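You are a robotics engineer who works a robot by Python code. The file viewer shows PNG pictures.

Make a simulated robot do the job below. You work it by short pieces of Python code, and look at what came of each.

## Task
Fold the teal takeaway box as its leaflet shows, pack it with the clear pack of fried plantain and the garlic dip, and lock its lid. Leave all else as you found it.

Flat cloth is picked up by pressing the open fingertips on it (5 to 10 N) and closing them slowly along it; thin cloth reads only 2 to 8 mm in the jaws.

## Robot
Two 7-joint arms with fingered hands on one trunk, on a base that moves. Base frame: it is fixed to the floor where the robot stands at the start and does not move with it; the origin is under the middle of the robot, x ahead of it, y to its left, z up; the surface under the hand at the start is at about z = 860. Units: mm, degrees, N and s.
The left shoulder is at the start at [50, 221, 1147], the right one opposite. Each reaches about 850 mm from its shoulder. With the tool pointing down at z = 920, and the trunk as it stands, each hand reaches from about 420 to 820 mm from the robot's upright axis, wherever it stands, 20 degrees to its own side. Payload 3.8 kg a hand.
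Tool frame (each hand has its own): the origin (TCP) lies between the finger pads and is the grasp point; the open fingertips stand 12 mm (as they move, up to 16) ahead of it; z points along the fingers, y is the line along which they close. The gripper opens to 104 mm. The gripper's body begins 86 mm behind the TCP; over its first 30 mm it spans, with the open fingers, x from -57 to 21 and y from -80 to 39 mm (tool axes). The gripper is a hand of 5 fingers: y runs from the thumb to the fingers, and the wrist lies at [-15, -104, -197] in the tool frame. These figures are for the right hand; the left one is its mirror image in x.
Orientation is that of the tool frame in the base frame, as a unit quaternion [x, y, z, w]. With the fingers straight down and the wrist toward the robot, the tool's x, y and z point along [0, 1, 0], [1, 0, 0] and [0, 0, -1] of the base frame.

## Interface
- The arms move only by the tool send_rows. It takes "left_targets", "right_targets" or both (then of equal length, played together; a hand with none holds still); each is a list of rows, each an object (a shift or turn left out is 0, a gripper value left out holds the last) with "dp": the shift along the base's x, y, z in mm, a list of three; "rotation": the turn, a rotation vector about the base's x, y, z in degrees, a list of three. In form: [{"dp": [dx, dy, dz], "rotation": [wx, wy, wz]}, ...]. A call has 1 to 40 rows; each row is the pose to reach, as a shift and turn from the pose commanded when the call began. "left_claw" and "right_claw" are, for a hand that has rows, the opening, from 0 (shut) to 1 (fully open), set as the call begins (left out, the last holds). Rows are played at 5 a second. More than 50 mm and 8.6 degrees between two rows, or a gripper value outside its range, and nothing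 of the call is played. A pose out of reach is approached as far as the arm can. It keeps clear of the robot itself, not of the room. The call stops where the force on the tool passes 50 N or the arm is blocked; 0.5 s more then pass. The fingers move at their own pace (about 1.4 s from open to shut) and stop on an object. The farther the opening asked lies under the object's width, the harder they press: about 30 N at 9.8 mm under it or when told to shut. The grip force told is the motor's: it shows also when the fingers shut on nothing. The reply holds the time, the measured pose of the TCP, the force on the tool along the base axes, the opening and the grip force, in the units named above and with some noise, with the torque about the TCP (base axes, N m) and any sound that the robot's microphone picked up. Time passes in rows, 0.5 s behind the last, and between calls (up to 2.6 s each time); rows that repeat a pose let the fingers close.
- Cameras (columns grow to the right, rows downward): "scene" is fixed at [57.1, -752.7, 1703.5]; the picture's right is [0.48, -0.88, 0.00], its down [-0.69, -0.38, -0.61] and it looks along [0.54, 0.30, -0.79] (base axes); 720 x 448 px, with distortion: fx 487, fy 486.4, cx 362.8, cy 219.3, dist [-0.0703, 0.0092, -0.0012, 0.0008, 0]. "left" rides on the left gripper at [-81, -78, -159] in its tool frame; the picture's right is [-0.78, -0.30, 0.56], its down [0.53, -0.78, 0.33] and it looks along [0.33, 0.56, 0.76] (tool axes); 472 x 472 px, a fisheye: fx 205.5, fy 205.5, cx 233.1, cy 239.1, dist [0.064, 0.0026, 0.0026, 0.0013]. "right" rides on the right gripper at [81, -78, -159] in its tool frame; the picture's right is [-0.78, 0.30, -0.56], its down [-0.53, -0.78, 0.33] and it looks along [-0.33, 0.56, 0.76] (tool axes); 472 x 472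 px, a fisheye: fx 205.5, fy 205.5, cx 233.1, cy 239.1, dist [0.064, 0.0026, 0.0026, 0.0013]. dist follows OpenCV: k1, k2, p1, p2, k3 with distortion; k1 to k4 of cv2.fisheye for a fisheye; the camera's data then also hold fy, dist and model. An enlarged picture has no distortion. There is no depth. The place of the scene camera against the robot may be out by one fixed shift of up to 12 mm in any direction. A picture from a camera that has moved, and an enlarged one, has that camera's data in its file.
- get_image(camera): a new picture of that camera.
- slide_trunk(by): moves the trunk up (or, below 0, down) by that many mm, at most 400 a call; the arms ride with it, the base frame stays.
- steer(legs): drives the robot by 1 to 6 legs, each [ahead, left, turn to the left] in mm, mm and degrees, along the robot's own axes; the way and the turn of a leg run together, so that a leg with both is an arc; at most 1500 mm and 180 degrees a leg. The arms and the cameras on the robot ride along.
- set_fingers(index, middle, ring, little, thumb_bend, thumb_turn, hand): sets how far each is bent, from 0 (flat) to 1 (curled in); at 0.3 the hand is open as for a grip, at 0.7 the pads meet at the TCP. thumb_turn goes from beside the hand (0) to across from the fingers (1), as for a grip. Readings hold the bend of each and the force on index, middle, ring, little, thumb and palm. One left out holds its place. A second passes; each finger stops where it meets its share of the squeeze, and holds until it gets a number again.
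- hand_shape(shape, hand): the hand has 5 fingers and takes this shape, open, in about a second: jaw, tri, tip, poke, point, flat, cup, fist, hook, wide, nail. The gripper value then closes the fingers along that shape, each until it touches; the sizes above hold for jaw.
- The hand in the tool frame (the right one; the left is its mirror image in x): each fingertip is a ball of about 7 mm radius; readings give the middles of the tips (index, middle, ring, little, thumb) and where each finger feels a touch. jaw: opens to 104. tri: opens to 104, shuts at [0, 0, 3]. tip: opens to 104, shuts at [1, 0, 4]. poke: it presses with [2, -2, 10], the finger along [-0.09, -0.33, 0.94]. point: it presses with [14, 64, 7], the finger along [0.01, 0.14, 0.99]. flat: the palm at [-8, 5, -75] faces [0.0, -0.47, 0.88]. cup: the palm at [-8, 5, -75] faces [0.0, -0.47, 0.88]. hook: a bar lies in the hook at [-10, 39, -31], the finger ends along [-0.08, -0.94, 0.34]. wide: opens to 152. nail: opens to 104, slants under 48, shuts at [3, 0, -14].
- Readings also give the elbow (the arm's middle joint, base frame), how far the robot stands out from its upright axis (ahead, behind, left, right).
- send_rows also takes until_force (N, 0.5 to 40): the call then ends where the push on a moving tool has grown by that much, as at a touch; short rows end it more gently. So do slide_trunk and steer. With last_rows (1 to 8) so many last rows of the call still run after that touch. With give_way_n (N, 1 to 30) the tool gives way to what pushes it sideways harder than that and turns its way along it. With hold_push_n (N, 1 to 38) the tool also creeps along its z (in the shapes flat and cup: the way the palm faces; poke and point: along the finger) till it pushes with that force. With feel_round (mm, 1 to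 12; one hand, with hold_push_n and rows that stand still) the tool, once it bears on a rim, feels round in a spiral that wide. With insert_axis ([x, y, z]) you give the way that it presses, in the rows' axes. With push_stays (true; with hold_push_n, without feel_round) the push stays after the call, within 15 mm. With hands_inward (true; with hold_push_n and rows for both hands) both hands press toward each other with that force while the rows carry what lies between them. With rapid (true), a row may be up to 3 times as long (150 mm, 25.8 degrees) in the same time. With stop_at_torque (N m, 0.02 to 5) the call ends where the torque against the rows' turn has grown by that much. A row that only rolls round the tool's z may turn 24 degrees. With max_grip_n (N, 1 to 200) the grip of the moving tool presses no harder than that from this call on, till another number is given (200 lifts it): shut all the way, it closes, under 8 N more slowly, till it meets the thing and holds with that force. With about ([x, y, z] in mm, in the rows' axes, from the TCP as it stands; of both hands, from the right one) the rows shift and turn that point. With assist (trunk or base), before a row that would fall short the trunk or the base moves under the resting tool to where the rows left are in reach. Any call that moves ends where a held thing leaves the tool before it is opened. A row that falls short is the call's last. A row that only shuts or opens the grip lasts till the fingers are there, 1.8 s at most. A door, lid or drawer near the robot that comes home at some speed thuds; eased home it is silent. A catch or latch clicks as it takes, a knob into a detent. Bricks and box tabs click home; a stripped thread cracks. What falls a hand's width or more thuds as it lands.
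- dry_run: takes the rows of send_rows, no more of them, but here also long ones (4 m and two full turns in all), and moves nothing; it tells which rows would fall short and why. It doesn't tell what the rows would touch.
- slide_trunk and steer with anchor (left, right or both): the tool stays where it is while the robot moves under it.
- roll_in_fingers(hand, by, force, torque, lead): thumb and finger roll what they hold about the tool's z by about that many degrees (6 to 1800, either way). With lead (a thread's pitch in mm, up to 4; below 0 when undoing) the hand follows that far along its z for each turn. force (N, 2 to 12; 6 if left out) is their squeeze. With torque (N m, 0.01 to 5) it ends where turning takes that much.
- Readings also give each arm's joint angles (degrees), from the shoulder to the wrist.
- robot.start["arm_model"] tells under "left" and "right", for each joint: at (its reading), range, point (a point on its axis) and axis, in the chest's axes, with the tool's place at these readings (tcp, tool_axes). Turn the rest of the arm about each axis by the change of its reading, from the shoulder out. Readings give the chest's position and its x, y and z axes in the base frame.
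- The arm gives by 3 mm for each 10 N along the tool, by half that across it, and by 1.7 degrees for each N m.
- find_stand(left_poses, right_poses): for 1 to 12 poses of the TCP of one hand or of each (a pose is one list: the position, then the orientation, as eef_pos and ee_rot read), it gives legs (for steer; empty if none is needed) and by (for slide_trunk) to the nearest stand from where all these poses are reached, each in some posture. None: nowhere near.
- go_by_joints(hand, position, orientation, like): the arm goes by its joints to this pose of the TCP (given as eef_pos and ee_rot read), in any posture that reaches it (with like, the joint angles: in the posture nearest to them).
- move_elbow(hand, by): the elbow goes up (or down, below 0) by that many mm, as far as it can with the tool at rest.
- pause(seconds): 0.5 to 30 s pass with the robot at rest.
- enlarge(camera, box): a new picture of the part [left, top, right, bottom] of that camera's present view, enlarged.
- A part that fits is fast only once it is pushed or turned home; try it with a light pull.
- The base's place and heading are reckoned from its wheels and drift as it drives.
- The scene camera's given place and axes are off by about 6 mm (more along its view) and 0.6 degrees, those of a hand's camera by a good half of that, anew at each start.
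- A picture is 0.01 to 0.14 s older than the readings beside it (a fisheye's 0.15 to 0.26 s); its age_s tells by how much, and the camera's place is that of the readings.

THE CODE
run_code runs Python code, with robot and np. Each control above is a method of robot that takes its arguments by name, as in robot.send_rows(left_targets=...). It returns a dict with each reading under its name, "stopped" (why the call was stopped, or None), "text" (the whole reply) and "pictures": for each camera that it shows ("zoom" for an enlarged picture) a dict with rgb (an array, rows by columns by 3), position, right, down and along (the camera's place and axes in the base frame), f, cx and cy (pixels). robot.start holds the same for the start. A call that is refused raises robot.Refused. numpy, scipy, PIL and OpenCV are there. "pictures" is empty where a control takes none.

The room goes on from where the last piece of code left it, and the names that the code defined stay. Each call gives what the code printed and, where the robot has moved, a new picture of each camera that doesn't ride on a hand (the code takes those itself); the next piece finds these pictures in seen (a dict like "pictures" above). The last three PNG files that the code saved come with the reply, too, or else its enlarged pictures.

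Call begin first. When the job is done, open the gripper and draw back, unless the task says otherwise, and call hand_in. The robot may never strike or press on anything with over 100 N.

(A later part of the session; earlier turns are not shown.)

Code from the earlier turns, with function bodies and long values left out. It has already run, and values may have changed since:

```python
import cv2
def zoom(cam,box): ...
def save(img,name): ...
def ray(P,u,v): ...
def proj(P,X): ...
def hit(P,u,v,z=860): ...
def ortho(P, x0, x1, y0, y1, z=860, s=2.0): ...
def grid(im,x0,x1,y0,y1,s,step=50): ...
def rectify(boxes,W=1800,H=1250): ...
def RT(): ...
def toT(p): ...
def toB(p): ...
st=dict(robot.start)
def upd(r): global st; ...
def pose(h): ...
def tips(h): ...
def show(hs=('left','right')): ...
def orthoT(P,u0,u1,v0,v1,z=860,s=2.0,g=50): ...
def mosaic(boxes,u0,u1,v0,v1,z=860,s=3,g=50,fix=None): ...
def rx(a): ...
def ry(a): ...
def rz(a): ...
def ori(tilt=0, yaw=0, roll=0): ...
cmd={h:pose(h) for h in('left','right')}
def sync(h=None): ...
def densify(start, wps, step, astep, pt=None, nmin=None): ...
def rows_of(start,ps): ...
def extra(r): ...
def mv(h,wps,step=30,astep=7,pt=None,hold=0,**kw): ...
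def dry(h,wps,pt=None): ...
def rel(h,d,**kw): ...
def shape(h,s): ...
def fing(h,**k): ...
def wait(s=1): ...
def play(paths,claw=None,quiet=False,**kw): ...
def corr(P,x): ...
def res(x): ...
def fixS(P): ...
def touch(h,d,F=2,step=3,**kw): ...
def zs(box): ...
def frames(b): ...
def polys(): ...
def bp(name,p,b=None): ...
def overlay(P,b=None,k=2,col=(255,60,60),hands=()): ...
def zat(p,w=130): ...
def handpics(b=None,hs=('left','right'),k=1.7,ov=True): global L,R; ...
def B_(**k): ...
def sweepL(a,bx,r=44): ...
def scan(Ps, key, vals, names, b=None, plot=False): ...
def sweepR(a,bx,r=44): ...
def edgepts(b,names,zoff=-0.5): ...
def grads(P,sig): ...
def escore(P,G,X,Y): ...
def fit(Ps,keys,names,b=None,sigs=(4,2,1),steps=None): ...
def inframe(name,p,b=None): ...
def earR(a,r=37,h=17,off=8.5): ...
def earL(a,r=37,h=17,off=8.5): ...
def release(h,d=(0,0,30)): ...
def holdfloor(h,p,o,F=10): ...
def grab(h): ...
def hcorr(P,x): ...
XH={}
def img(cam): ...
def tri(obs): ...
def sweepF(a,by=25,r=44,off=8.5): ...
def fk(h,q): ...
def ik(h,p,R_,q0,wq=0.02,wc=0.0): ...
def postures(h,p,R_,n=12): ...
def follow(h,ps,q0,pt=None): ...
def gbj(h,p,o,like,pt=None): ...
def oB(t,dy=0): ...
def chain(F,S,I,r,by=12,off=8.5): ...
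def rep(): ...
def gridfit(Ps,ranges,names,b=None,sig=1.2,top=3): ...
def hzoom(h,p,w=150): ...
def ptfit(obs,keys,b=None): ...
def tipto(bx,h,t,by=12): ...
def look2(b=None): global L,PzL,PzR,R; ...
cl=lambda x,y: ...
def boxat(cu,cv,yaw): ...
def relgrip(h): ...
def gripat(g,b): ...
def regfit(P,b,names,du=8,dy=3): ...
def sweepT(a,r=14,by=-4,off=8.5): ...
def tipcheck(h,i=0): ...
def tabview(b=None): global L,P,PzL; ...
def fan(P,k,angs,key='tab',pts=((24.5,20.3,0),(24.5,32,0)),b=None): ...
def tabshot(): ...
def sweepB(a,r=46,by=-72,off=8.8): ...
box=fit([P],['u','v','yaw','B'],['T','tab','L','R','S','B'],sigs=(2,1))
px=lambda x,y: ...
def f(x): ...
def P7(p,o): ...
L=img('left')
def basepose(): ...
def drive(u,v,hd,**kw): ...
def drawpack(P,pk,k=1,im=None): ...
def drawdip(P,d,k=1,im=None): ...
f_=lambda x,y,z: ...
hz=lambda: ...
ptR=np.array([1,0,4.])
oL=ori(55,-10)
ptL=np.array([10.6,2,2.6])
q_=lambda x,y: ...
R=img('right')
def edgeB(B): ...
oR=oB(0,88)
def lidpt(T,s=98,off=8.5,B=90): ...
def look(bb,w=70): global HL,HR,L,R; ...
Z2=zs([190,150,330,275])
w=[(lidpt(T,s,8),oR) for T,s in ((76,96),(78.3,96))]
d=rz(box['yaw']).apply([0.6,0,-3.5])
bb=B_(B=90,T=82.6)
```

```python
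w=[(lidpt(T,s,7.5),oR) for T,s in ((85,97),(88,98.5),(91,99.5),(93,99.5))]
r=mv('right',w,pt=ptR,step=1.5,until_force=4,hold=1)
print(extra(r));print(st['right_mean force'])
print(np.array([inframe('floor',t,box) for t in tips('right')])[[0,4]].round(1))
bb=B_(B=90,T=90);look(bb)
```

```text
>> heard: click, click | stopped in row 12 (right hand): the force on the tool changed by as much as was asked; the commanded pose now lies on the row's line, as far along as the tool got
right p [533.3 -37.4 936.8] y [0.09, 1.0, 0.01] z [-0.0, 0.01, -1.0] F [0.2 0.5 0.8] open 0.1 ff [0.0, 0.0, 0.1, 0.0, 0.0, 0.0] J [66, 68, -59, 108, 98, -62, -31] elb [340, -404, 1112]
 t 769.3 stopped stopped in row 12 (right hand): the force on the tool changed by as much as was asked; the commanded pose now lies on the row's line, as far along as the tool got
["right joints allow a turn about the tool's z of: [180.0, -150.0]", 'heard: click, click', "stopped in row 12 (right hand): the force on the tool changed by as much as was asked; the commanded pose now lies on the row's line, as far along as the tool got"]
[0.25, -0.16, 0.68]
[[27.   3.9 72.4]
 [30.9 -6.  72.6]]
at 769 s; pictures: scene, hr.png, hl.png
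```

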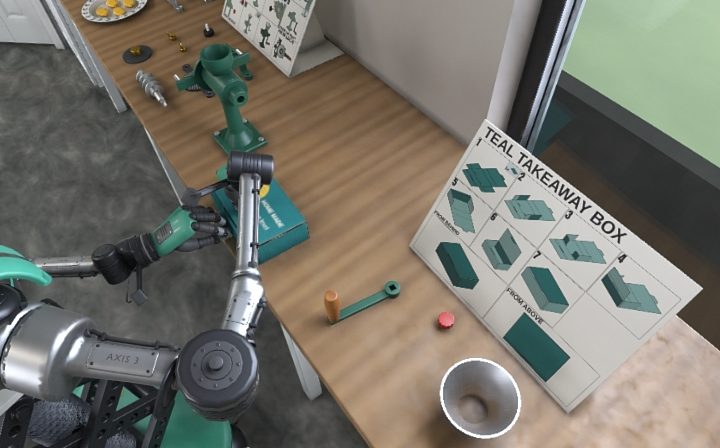

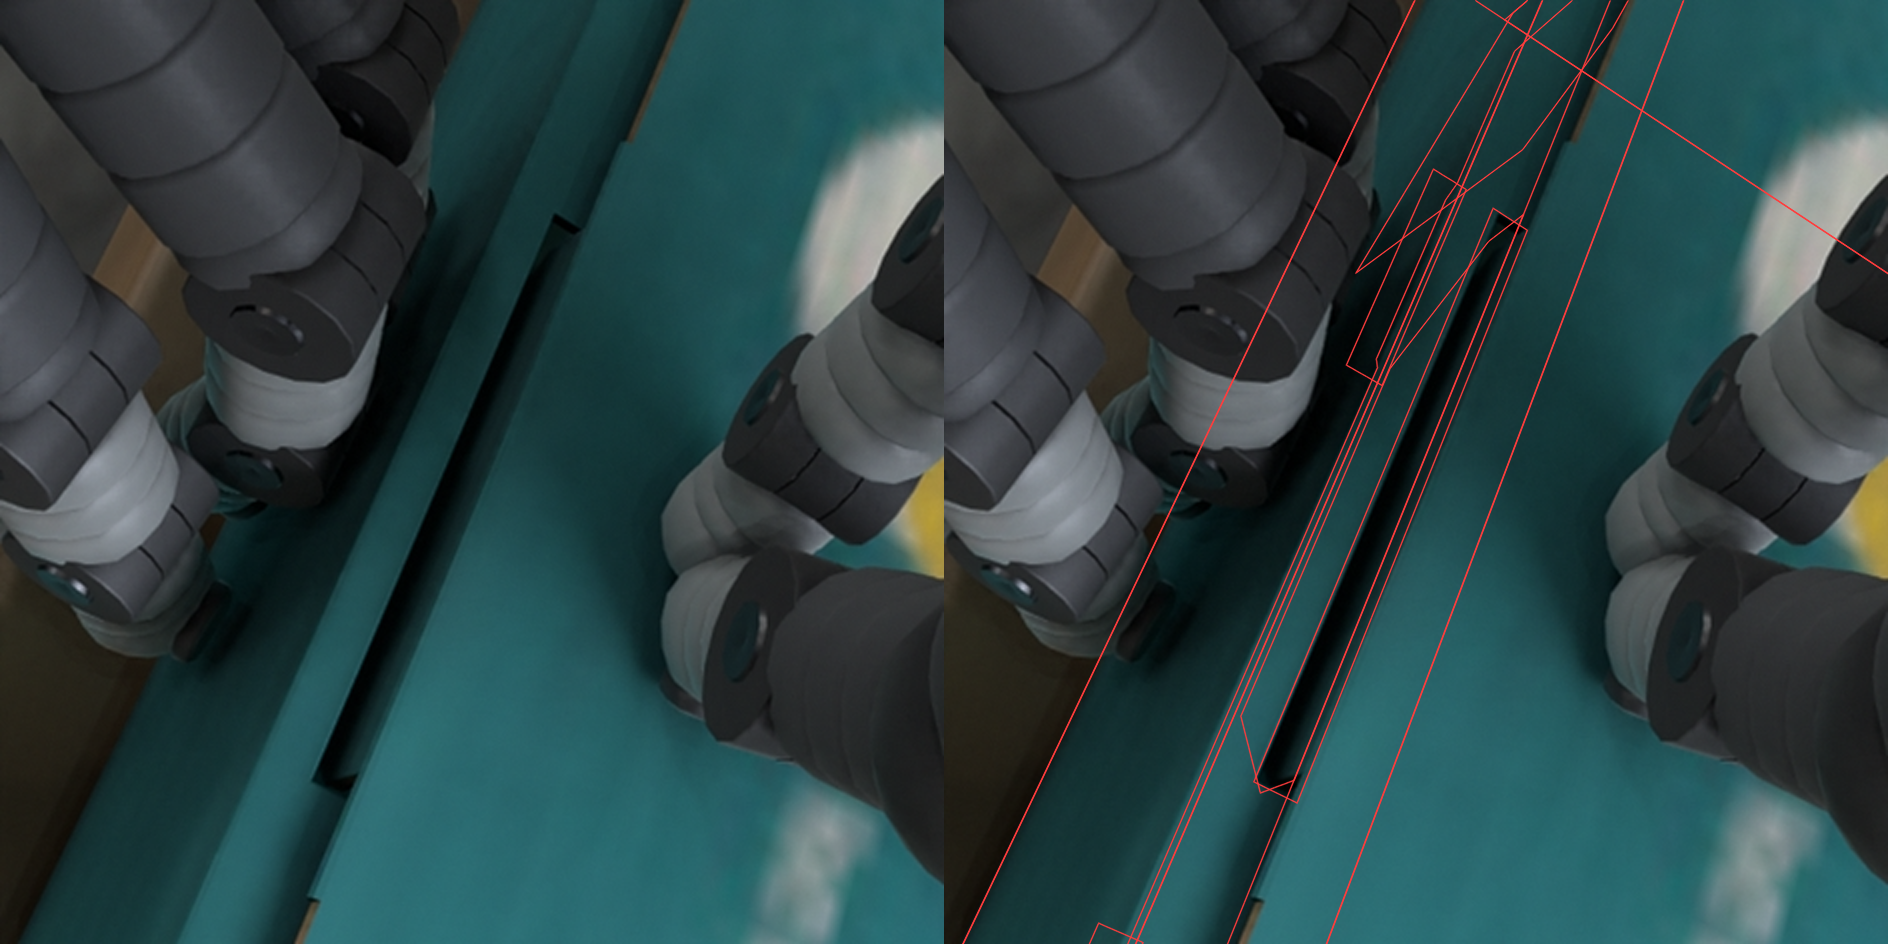

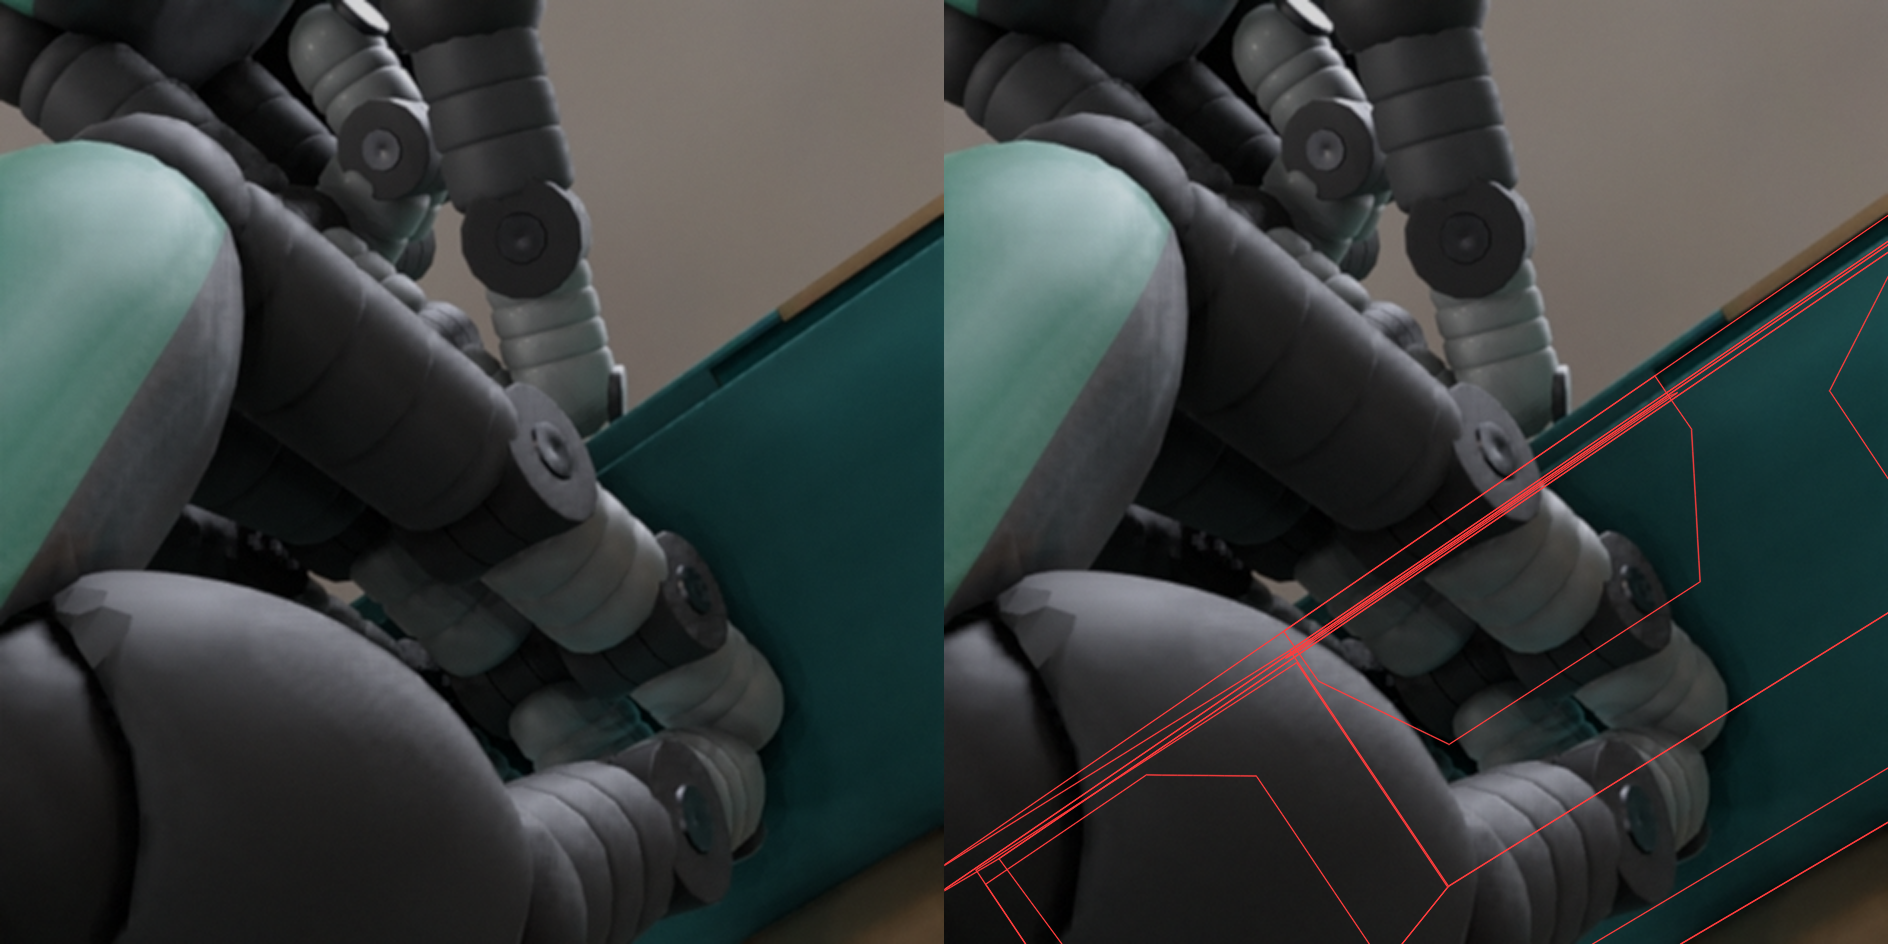

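```python
r=mv('right',(cmd['right'][0],cmd['right'][1]),hold=9,hold_push_n=7)
print(extra(r));print(st['right_mean force'])
print(np.array([inframe('floor',t,box) for t in tips('right')])[[0,4]].round(1))
L=img('left');c=bp('floor',(6,-45,60));a0=hzoom('left',c,80)['rgb']
release('right',(0,0,25));show('right');print(extra(st))
wait(2);print(extra(st))
a1=hzoom('left',c,80)['rgb']
save(cv2.resize(np.hstack([a0,a1]),None,fx=2,fy=2,interpolation=cv2.INTER_CUBIC),'a.png')
look(B_(B=90,T=90))
```

```text
right p [532.8 -37.3 932.5] y [0.09, 1.0, 0.01] z [-0.0, 0.01, -1.0] F [ 0.8 -1.3  7.1] open 0.1 ff [0.0, 0.0, 0.0, 0.0, 13.0, 0.0] J [65, 68, -59, 108, 98, -62, -31] elb [338, -404, 1110]
 t 773.5 stopped None
["right joints allow a turn about the tool's z of: [180.0, -150.0]"]
[-0.09, -0.4, 5.55]
[[26.8  4.4 67.4]
 [30.4 -5.9 68.3]]
right p [532.8 -36.4 955.5] y [0.09, 1.0, 0.01] z [-0.0, 0.01, -1.0] F [-0.4 -0.6 -0.4] open 0.1 ff [0.0, 0.0, 0.0, 0.1, 0.0, 0.0] J [67, 68, -58, 108, 99, -64, -30] elb [342, -406, 1112]
 t 775.2 stopped None
[]
[]
at 778 s; pictures: scene, a.png, hr.png, hl.png
```

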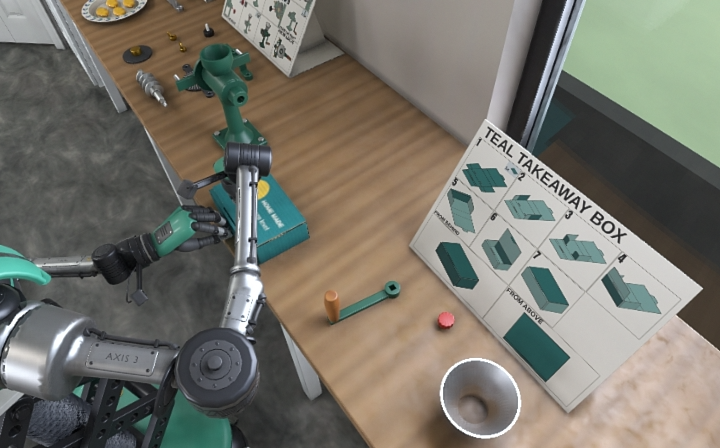

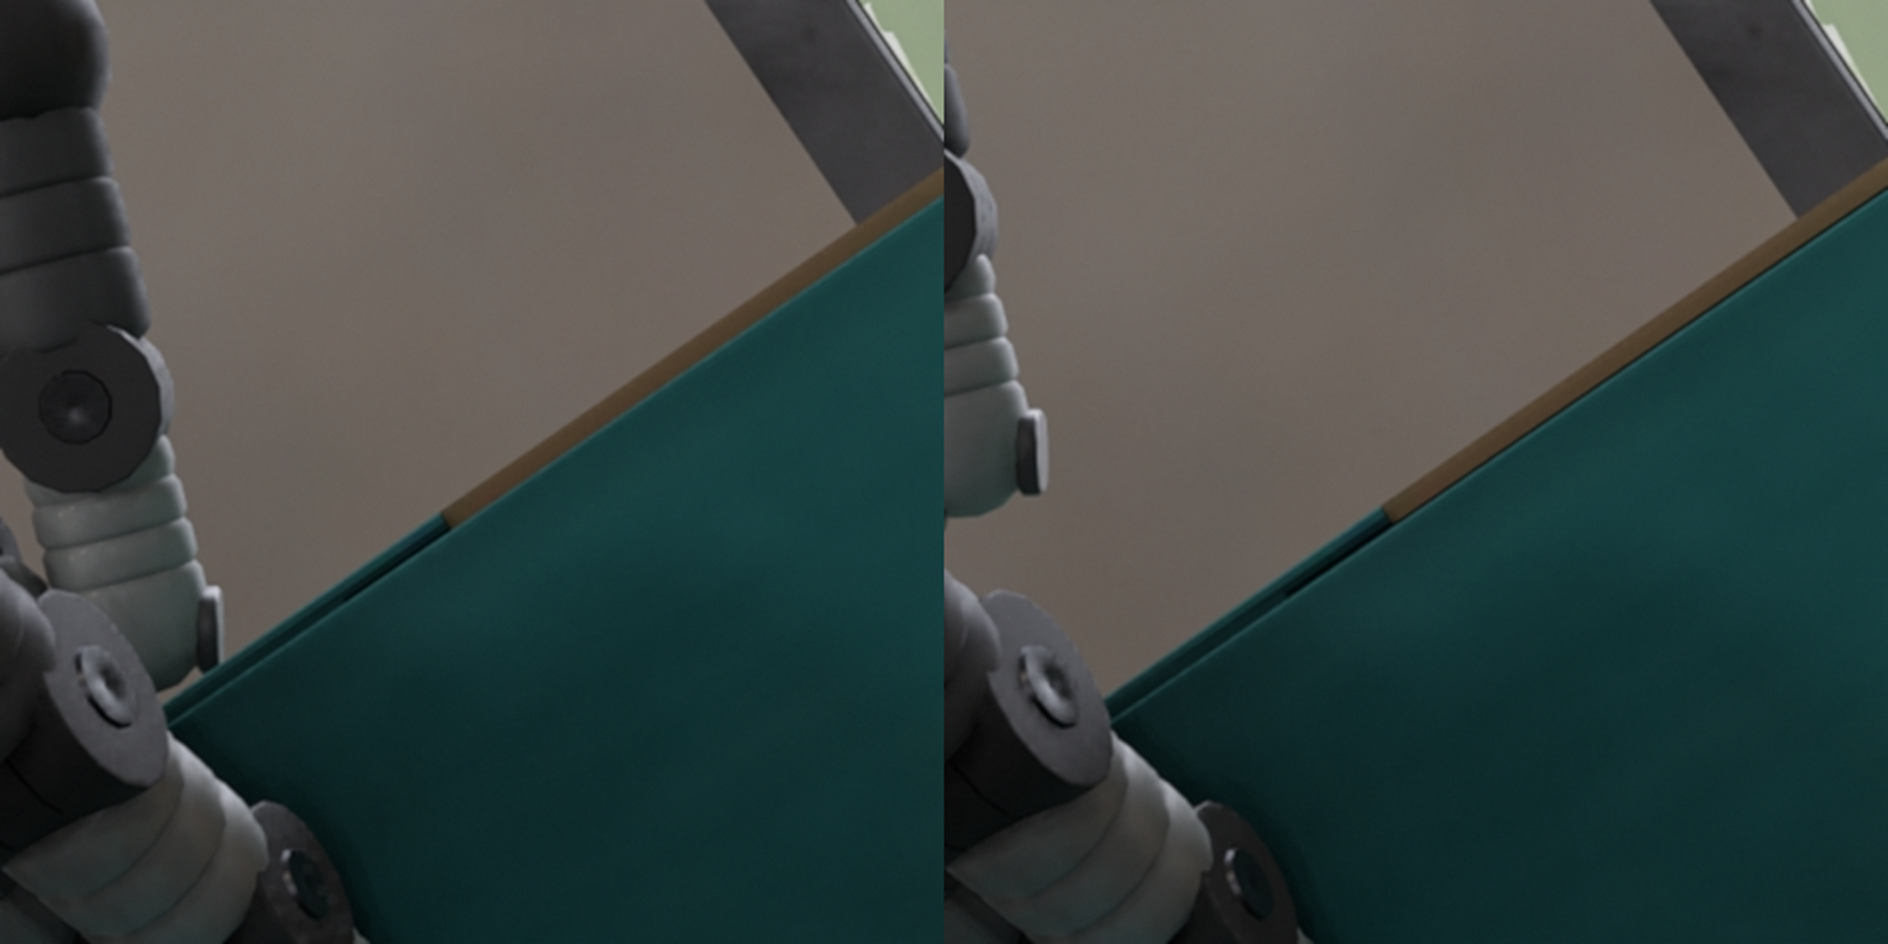

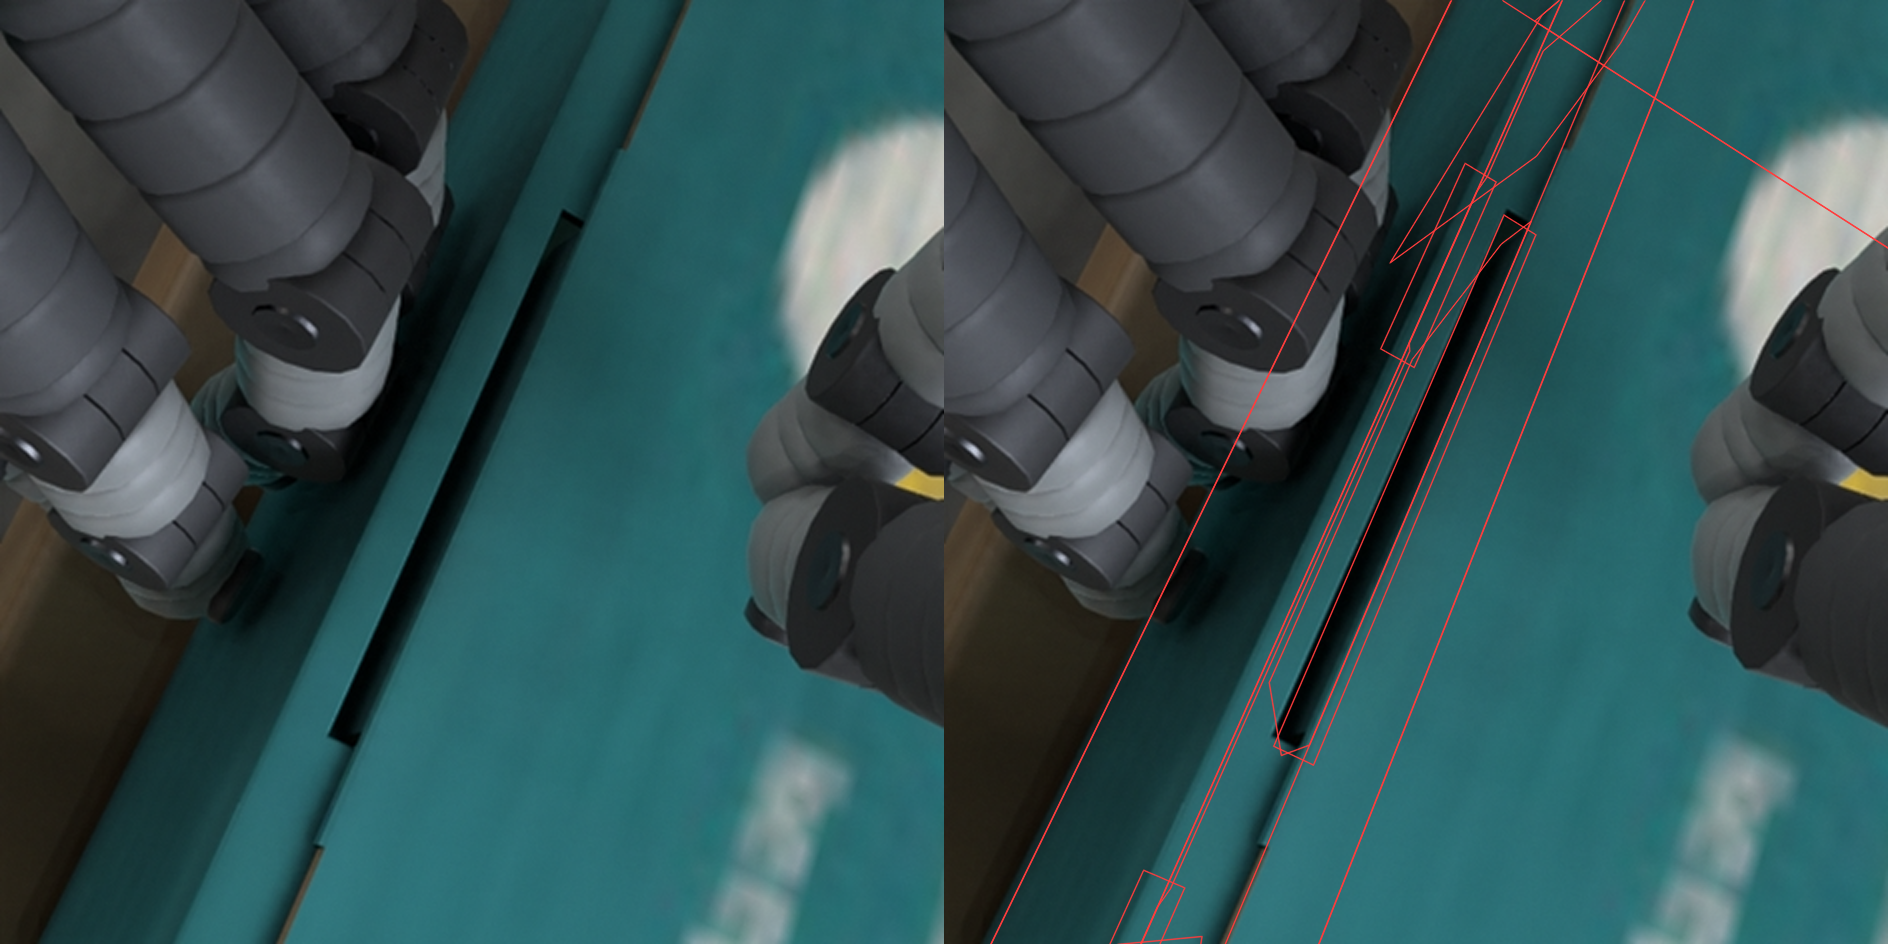

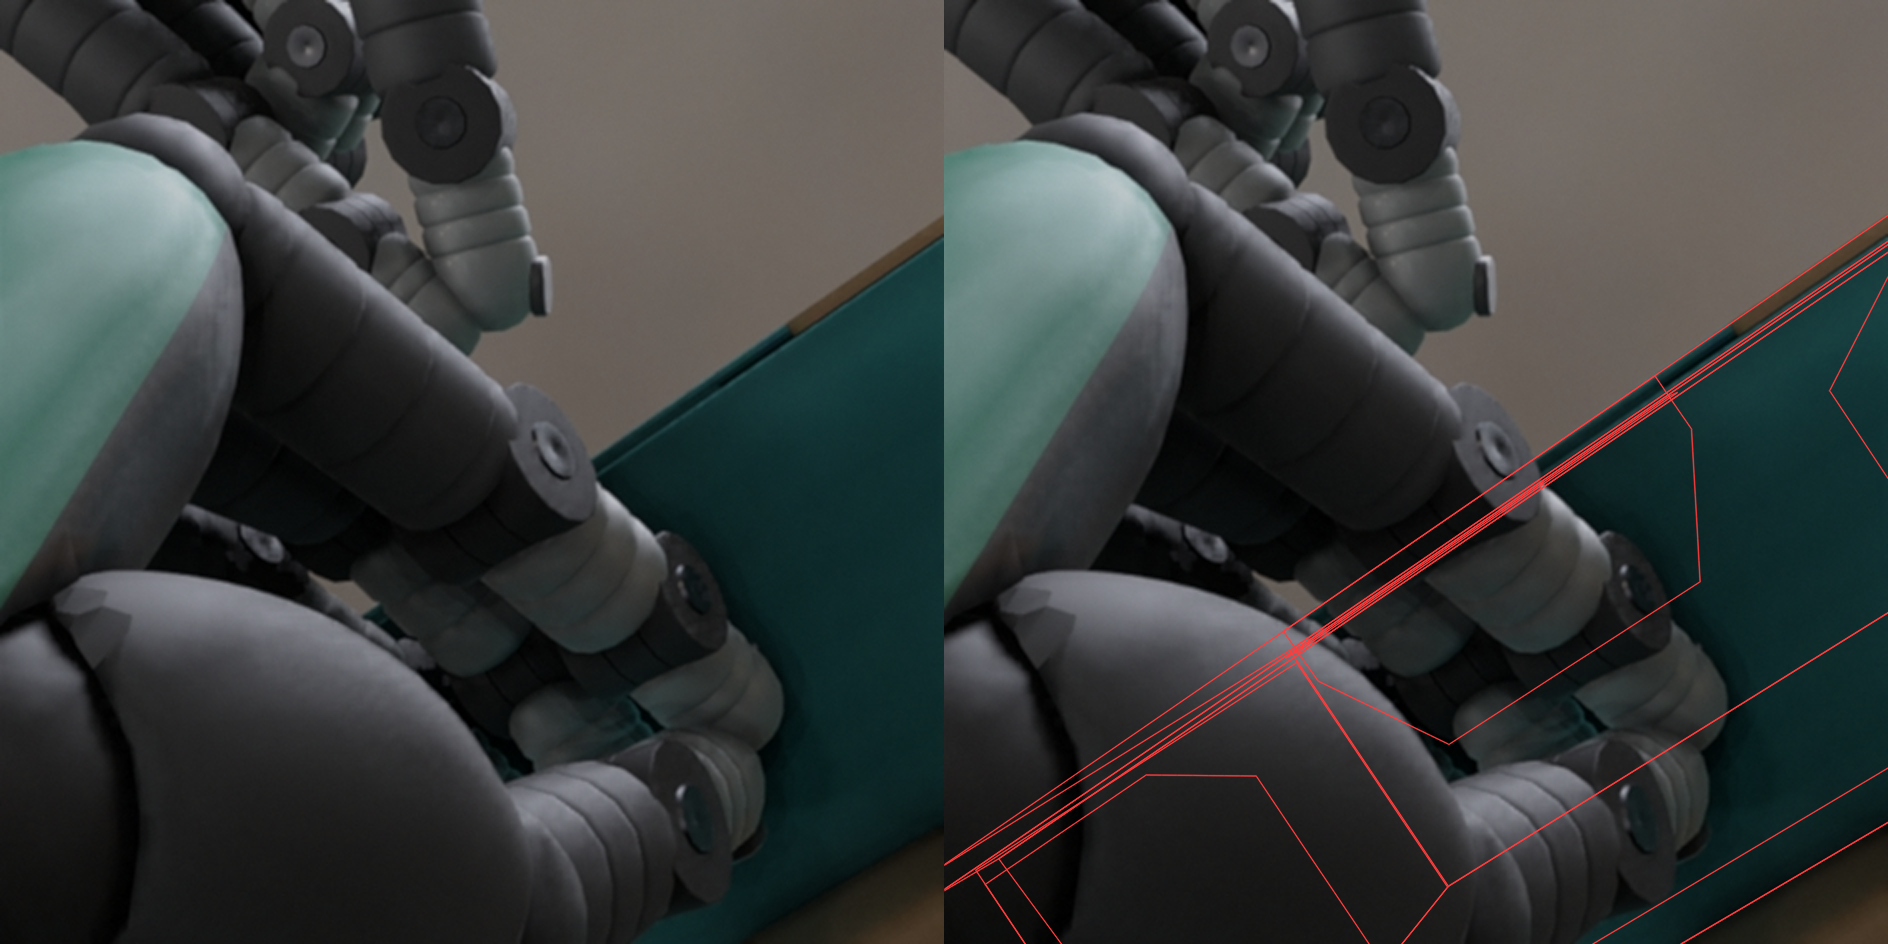

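```python
mv('left',[(bp('floor',(-60,5,32)),oL),((430,80,920),ori(55,-20)),((420,230,940),ori(40,-20)),((380,380,970),ori(25,-10))],pt=ptL,step=20)
mv('right',[((533,-45,1040),oR),((470,-250,1070),ori(5,55)),((430,-380,1070),ori(5,30))],pt=ptR,step=25)
shape('right','jaw')
play({'left':[cmd['left']]*6,'right':[cmd['right']]*6},claw=1.0,max_grip_n=200)
wait(8);print(extra(st))
Z2=zs([190,150,330,275]);save(cv2.resize(Z2['rgb'],None,fx=1.5,fy=1.5,interpolation=cv2.INTER_CUBIC),'z2.png')
S=robot.get_image(camera='scene')['pictures']['scene']['rgb'];S0=robot.start['pictures']['scene']['rgb']
dif=np.clip(np.abs(S.astype(int)-S0.astype(int)).max(2)*3,0,255)
save(np.vstack([np.hstack([S0,S]),np.hstack([np.dstack([dif]*3),zs([405,115,705,420])['rgb'][:448]])]),'cmp.png')
```

```text
left p [376.1 370.4 971.6] y [0.89, -0.16, 0.42] z [0.42, -0.07, -0.91] F [ 0.4 -0.1  0.3] open 0.0 ff [0.1, 0.1, 0.0, 0.0, 0.1, 0.0] J [57, 92, -62, 130, 60, -20, 26] elb [-112, 489, 1166]
 t 785.9 stopped None
right p [ 429.5 -381.6 1072. ] y [0.86, 0.5, 0.08] z [0.07, 0.04, -1.0] F [0.1 0.4 1. ] open 0.1 ff [0.1, 0.1, 0.0, 0.1, 0.0, 0.0] J [87, 143, -69, 126, 123, -59, -27] elb [7, -467, 1214]
 t 790.2 stopped None
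right jaw [0.34, 0.34, 0.34, 0.42, 0.35, 0.99] [[4.3, 51.9, 5.1], [-9.9, 53.9, 5.1], [-28.3, 54.6, 2.0], [-43.9, 45.8, -13.4], [-0.5, -56.4, 2.1]] []
left p [376.6 370.5 971.7] y [0.89, -0.16, 0.42] z [0.42, -0.07, -0.91] F [-0.2  0.8  0.1] open 98.0 ff [0.0, 0.0, 0.1, 0.0, 0.0, 0.1] J [57, 92, -62, 130, 60, -20, 26] elb [-112, 489, 1166]
right p [ 429.4 -381.7 1072. ] y [0.86, 0.5, 0.08] z [0.07, 0.04, -1.0] F [0.4 0.2 0.6] open 96.9 ff [0.0, 0.1, 0.0, 0.0, 0.0, 0.0] J [87, 143, -69, 126, 123, -59, -27] elb [7, -467, 1214]
 t 797.3 stopped None
[]
at 806 s; pictures: scene, z2.png, cmp.png
```

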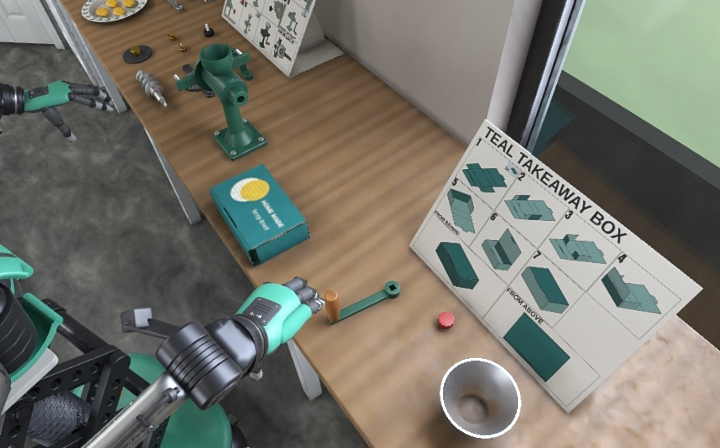

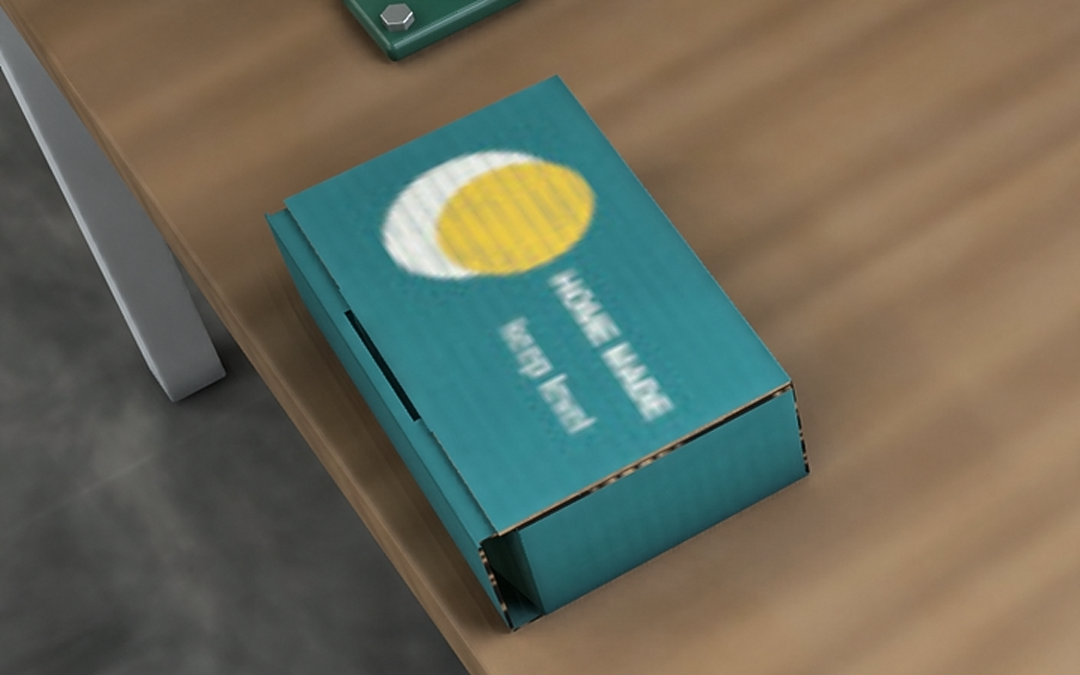

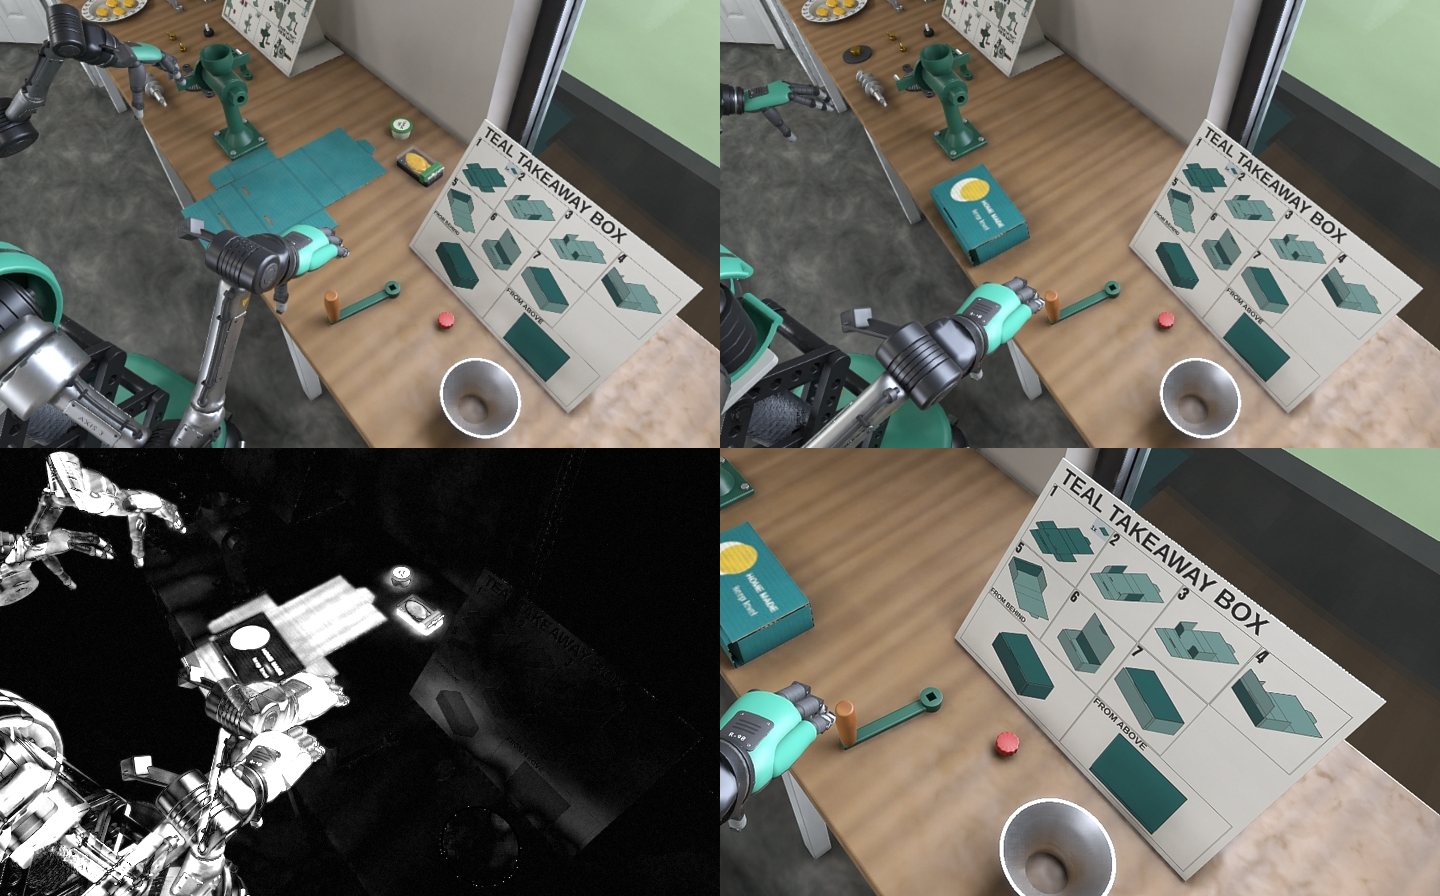

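Request:
hand_in()

```text
Handed in.
```

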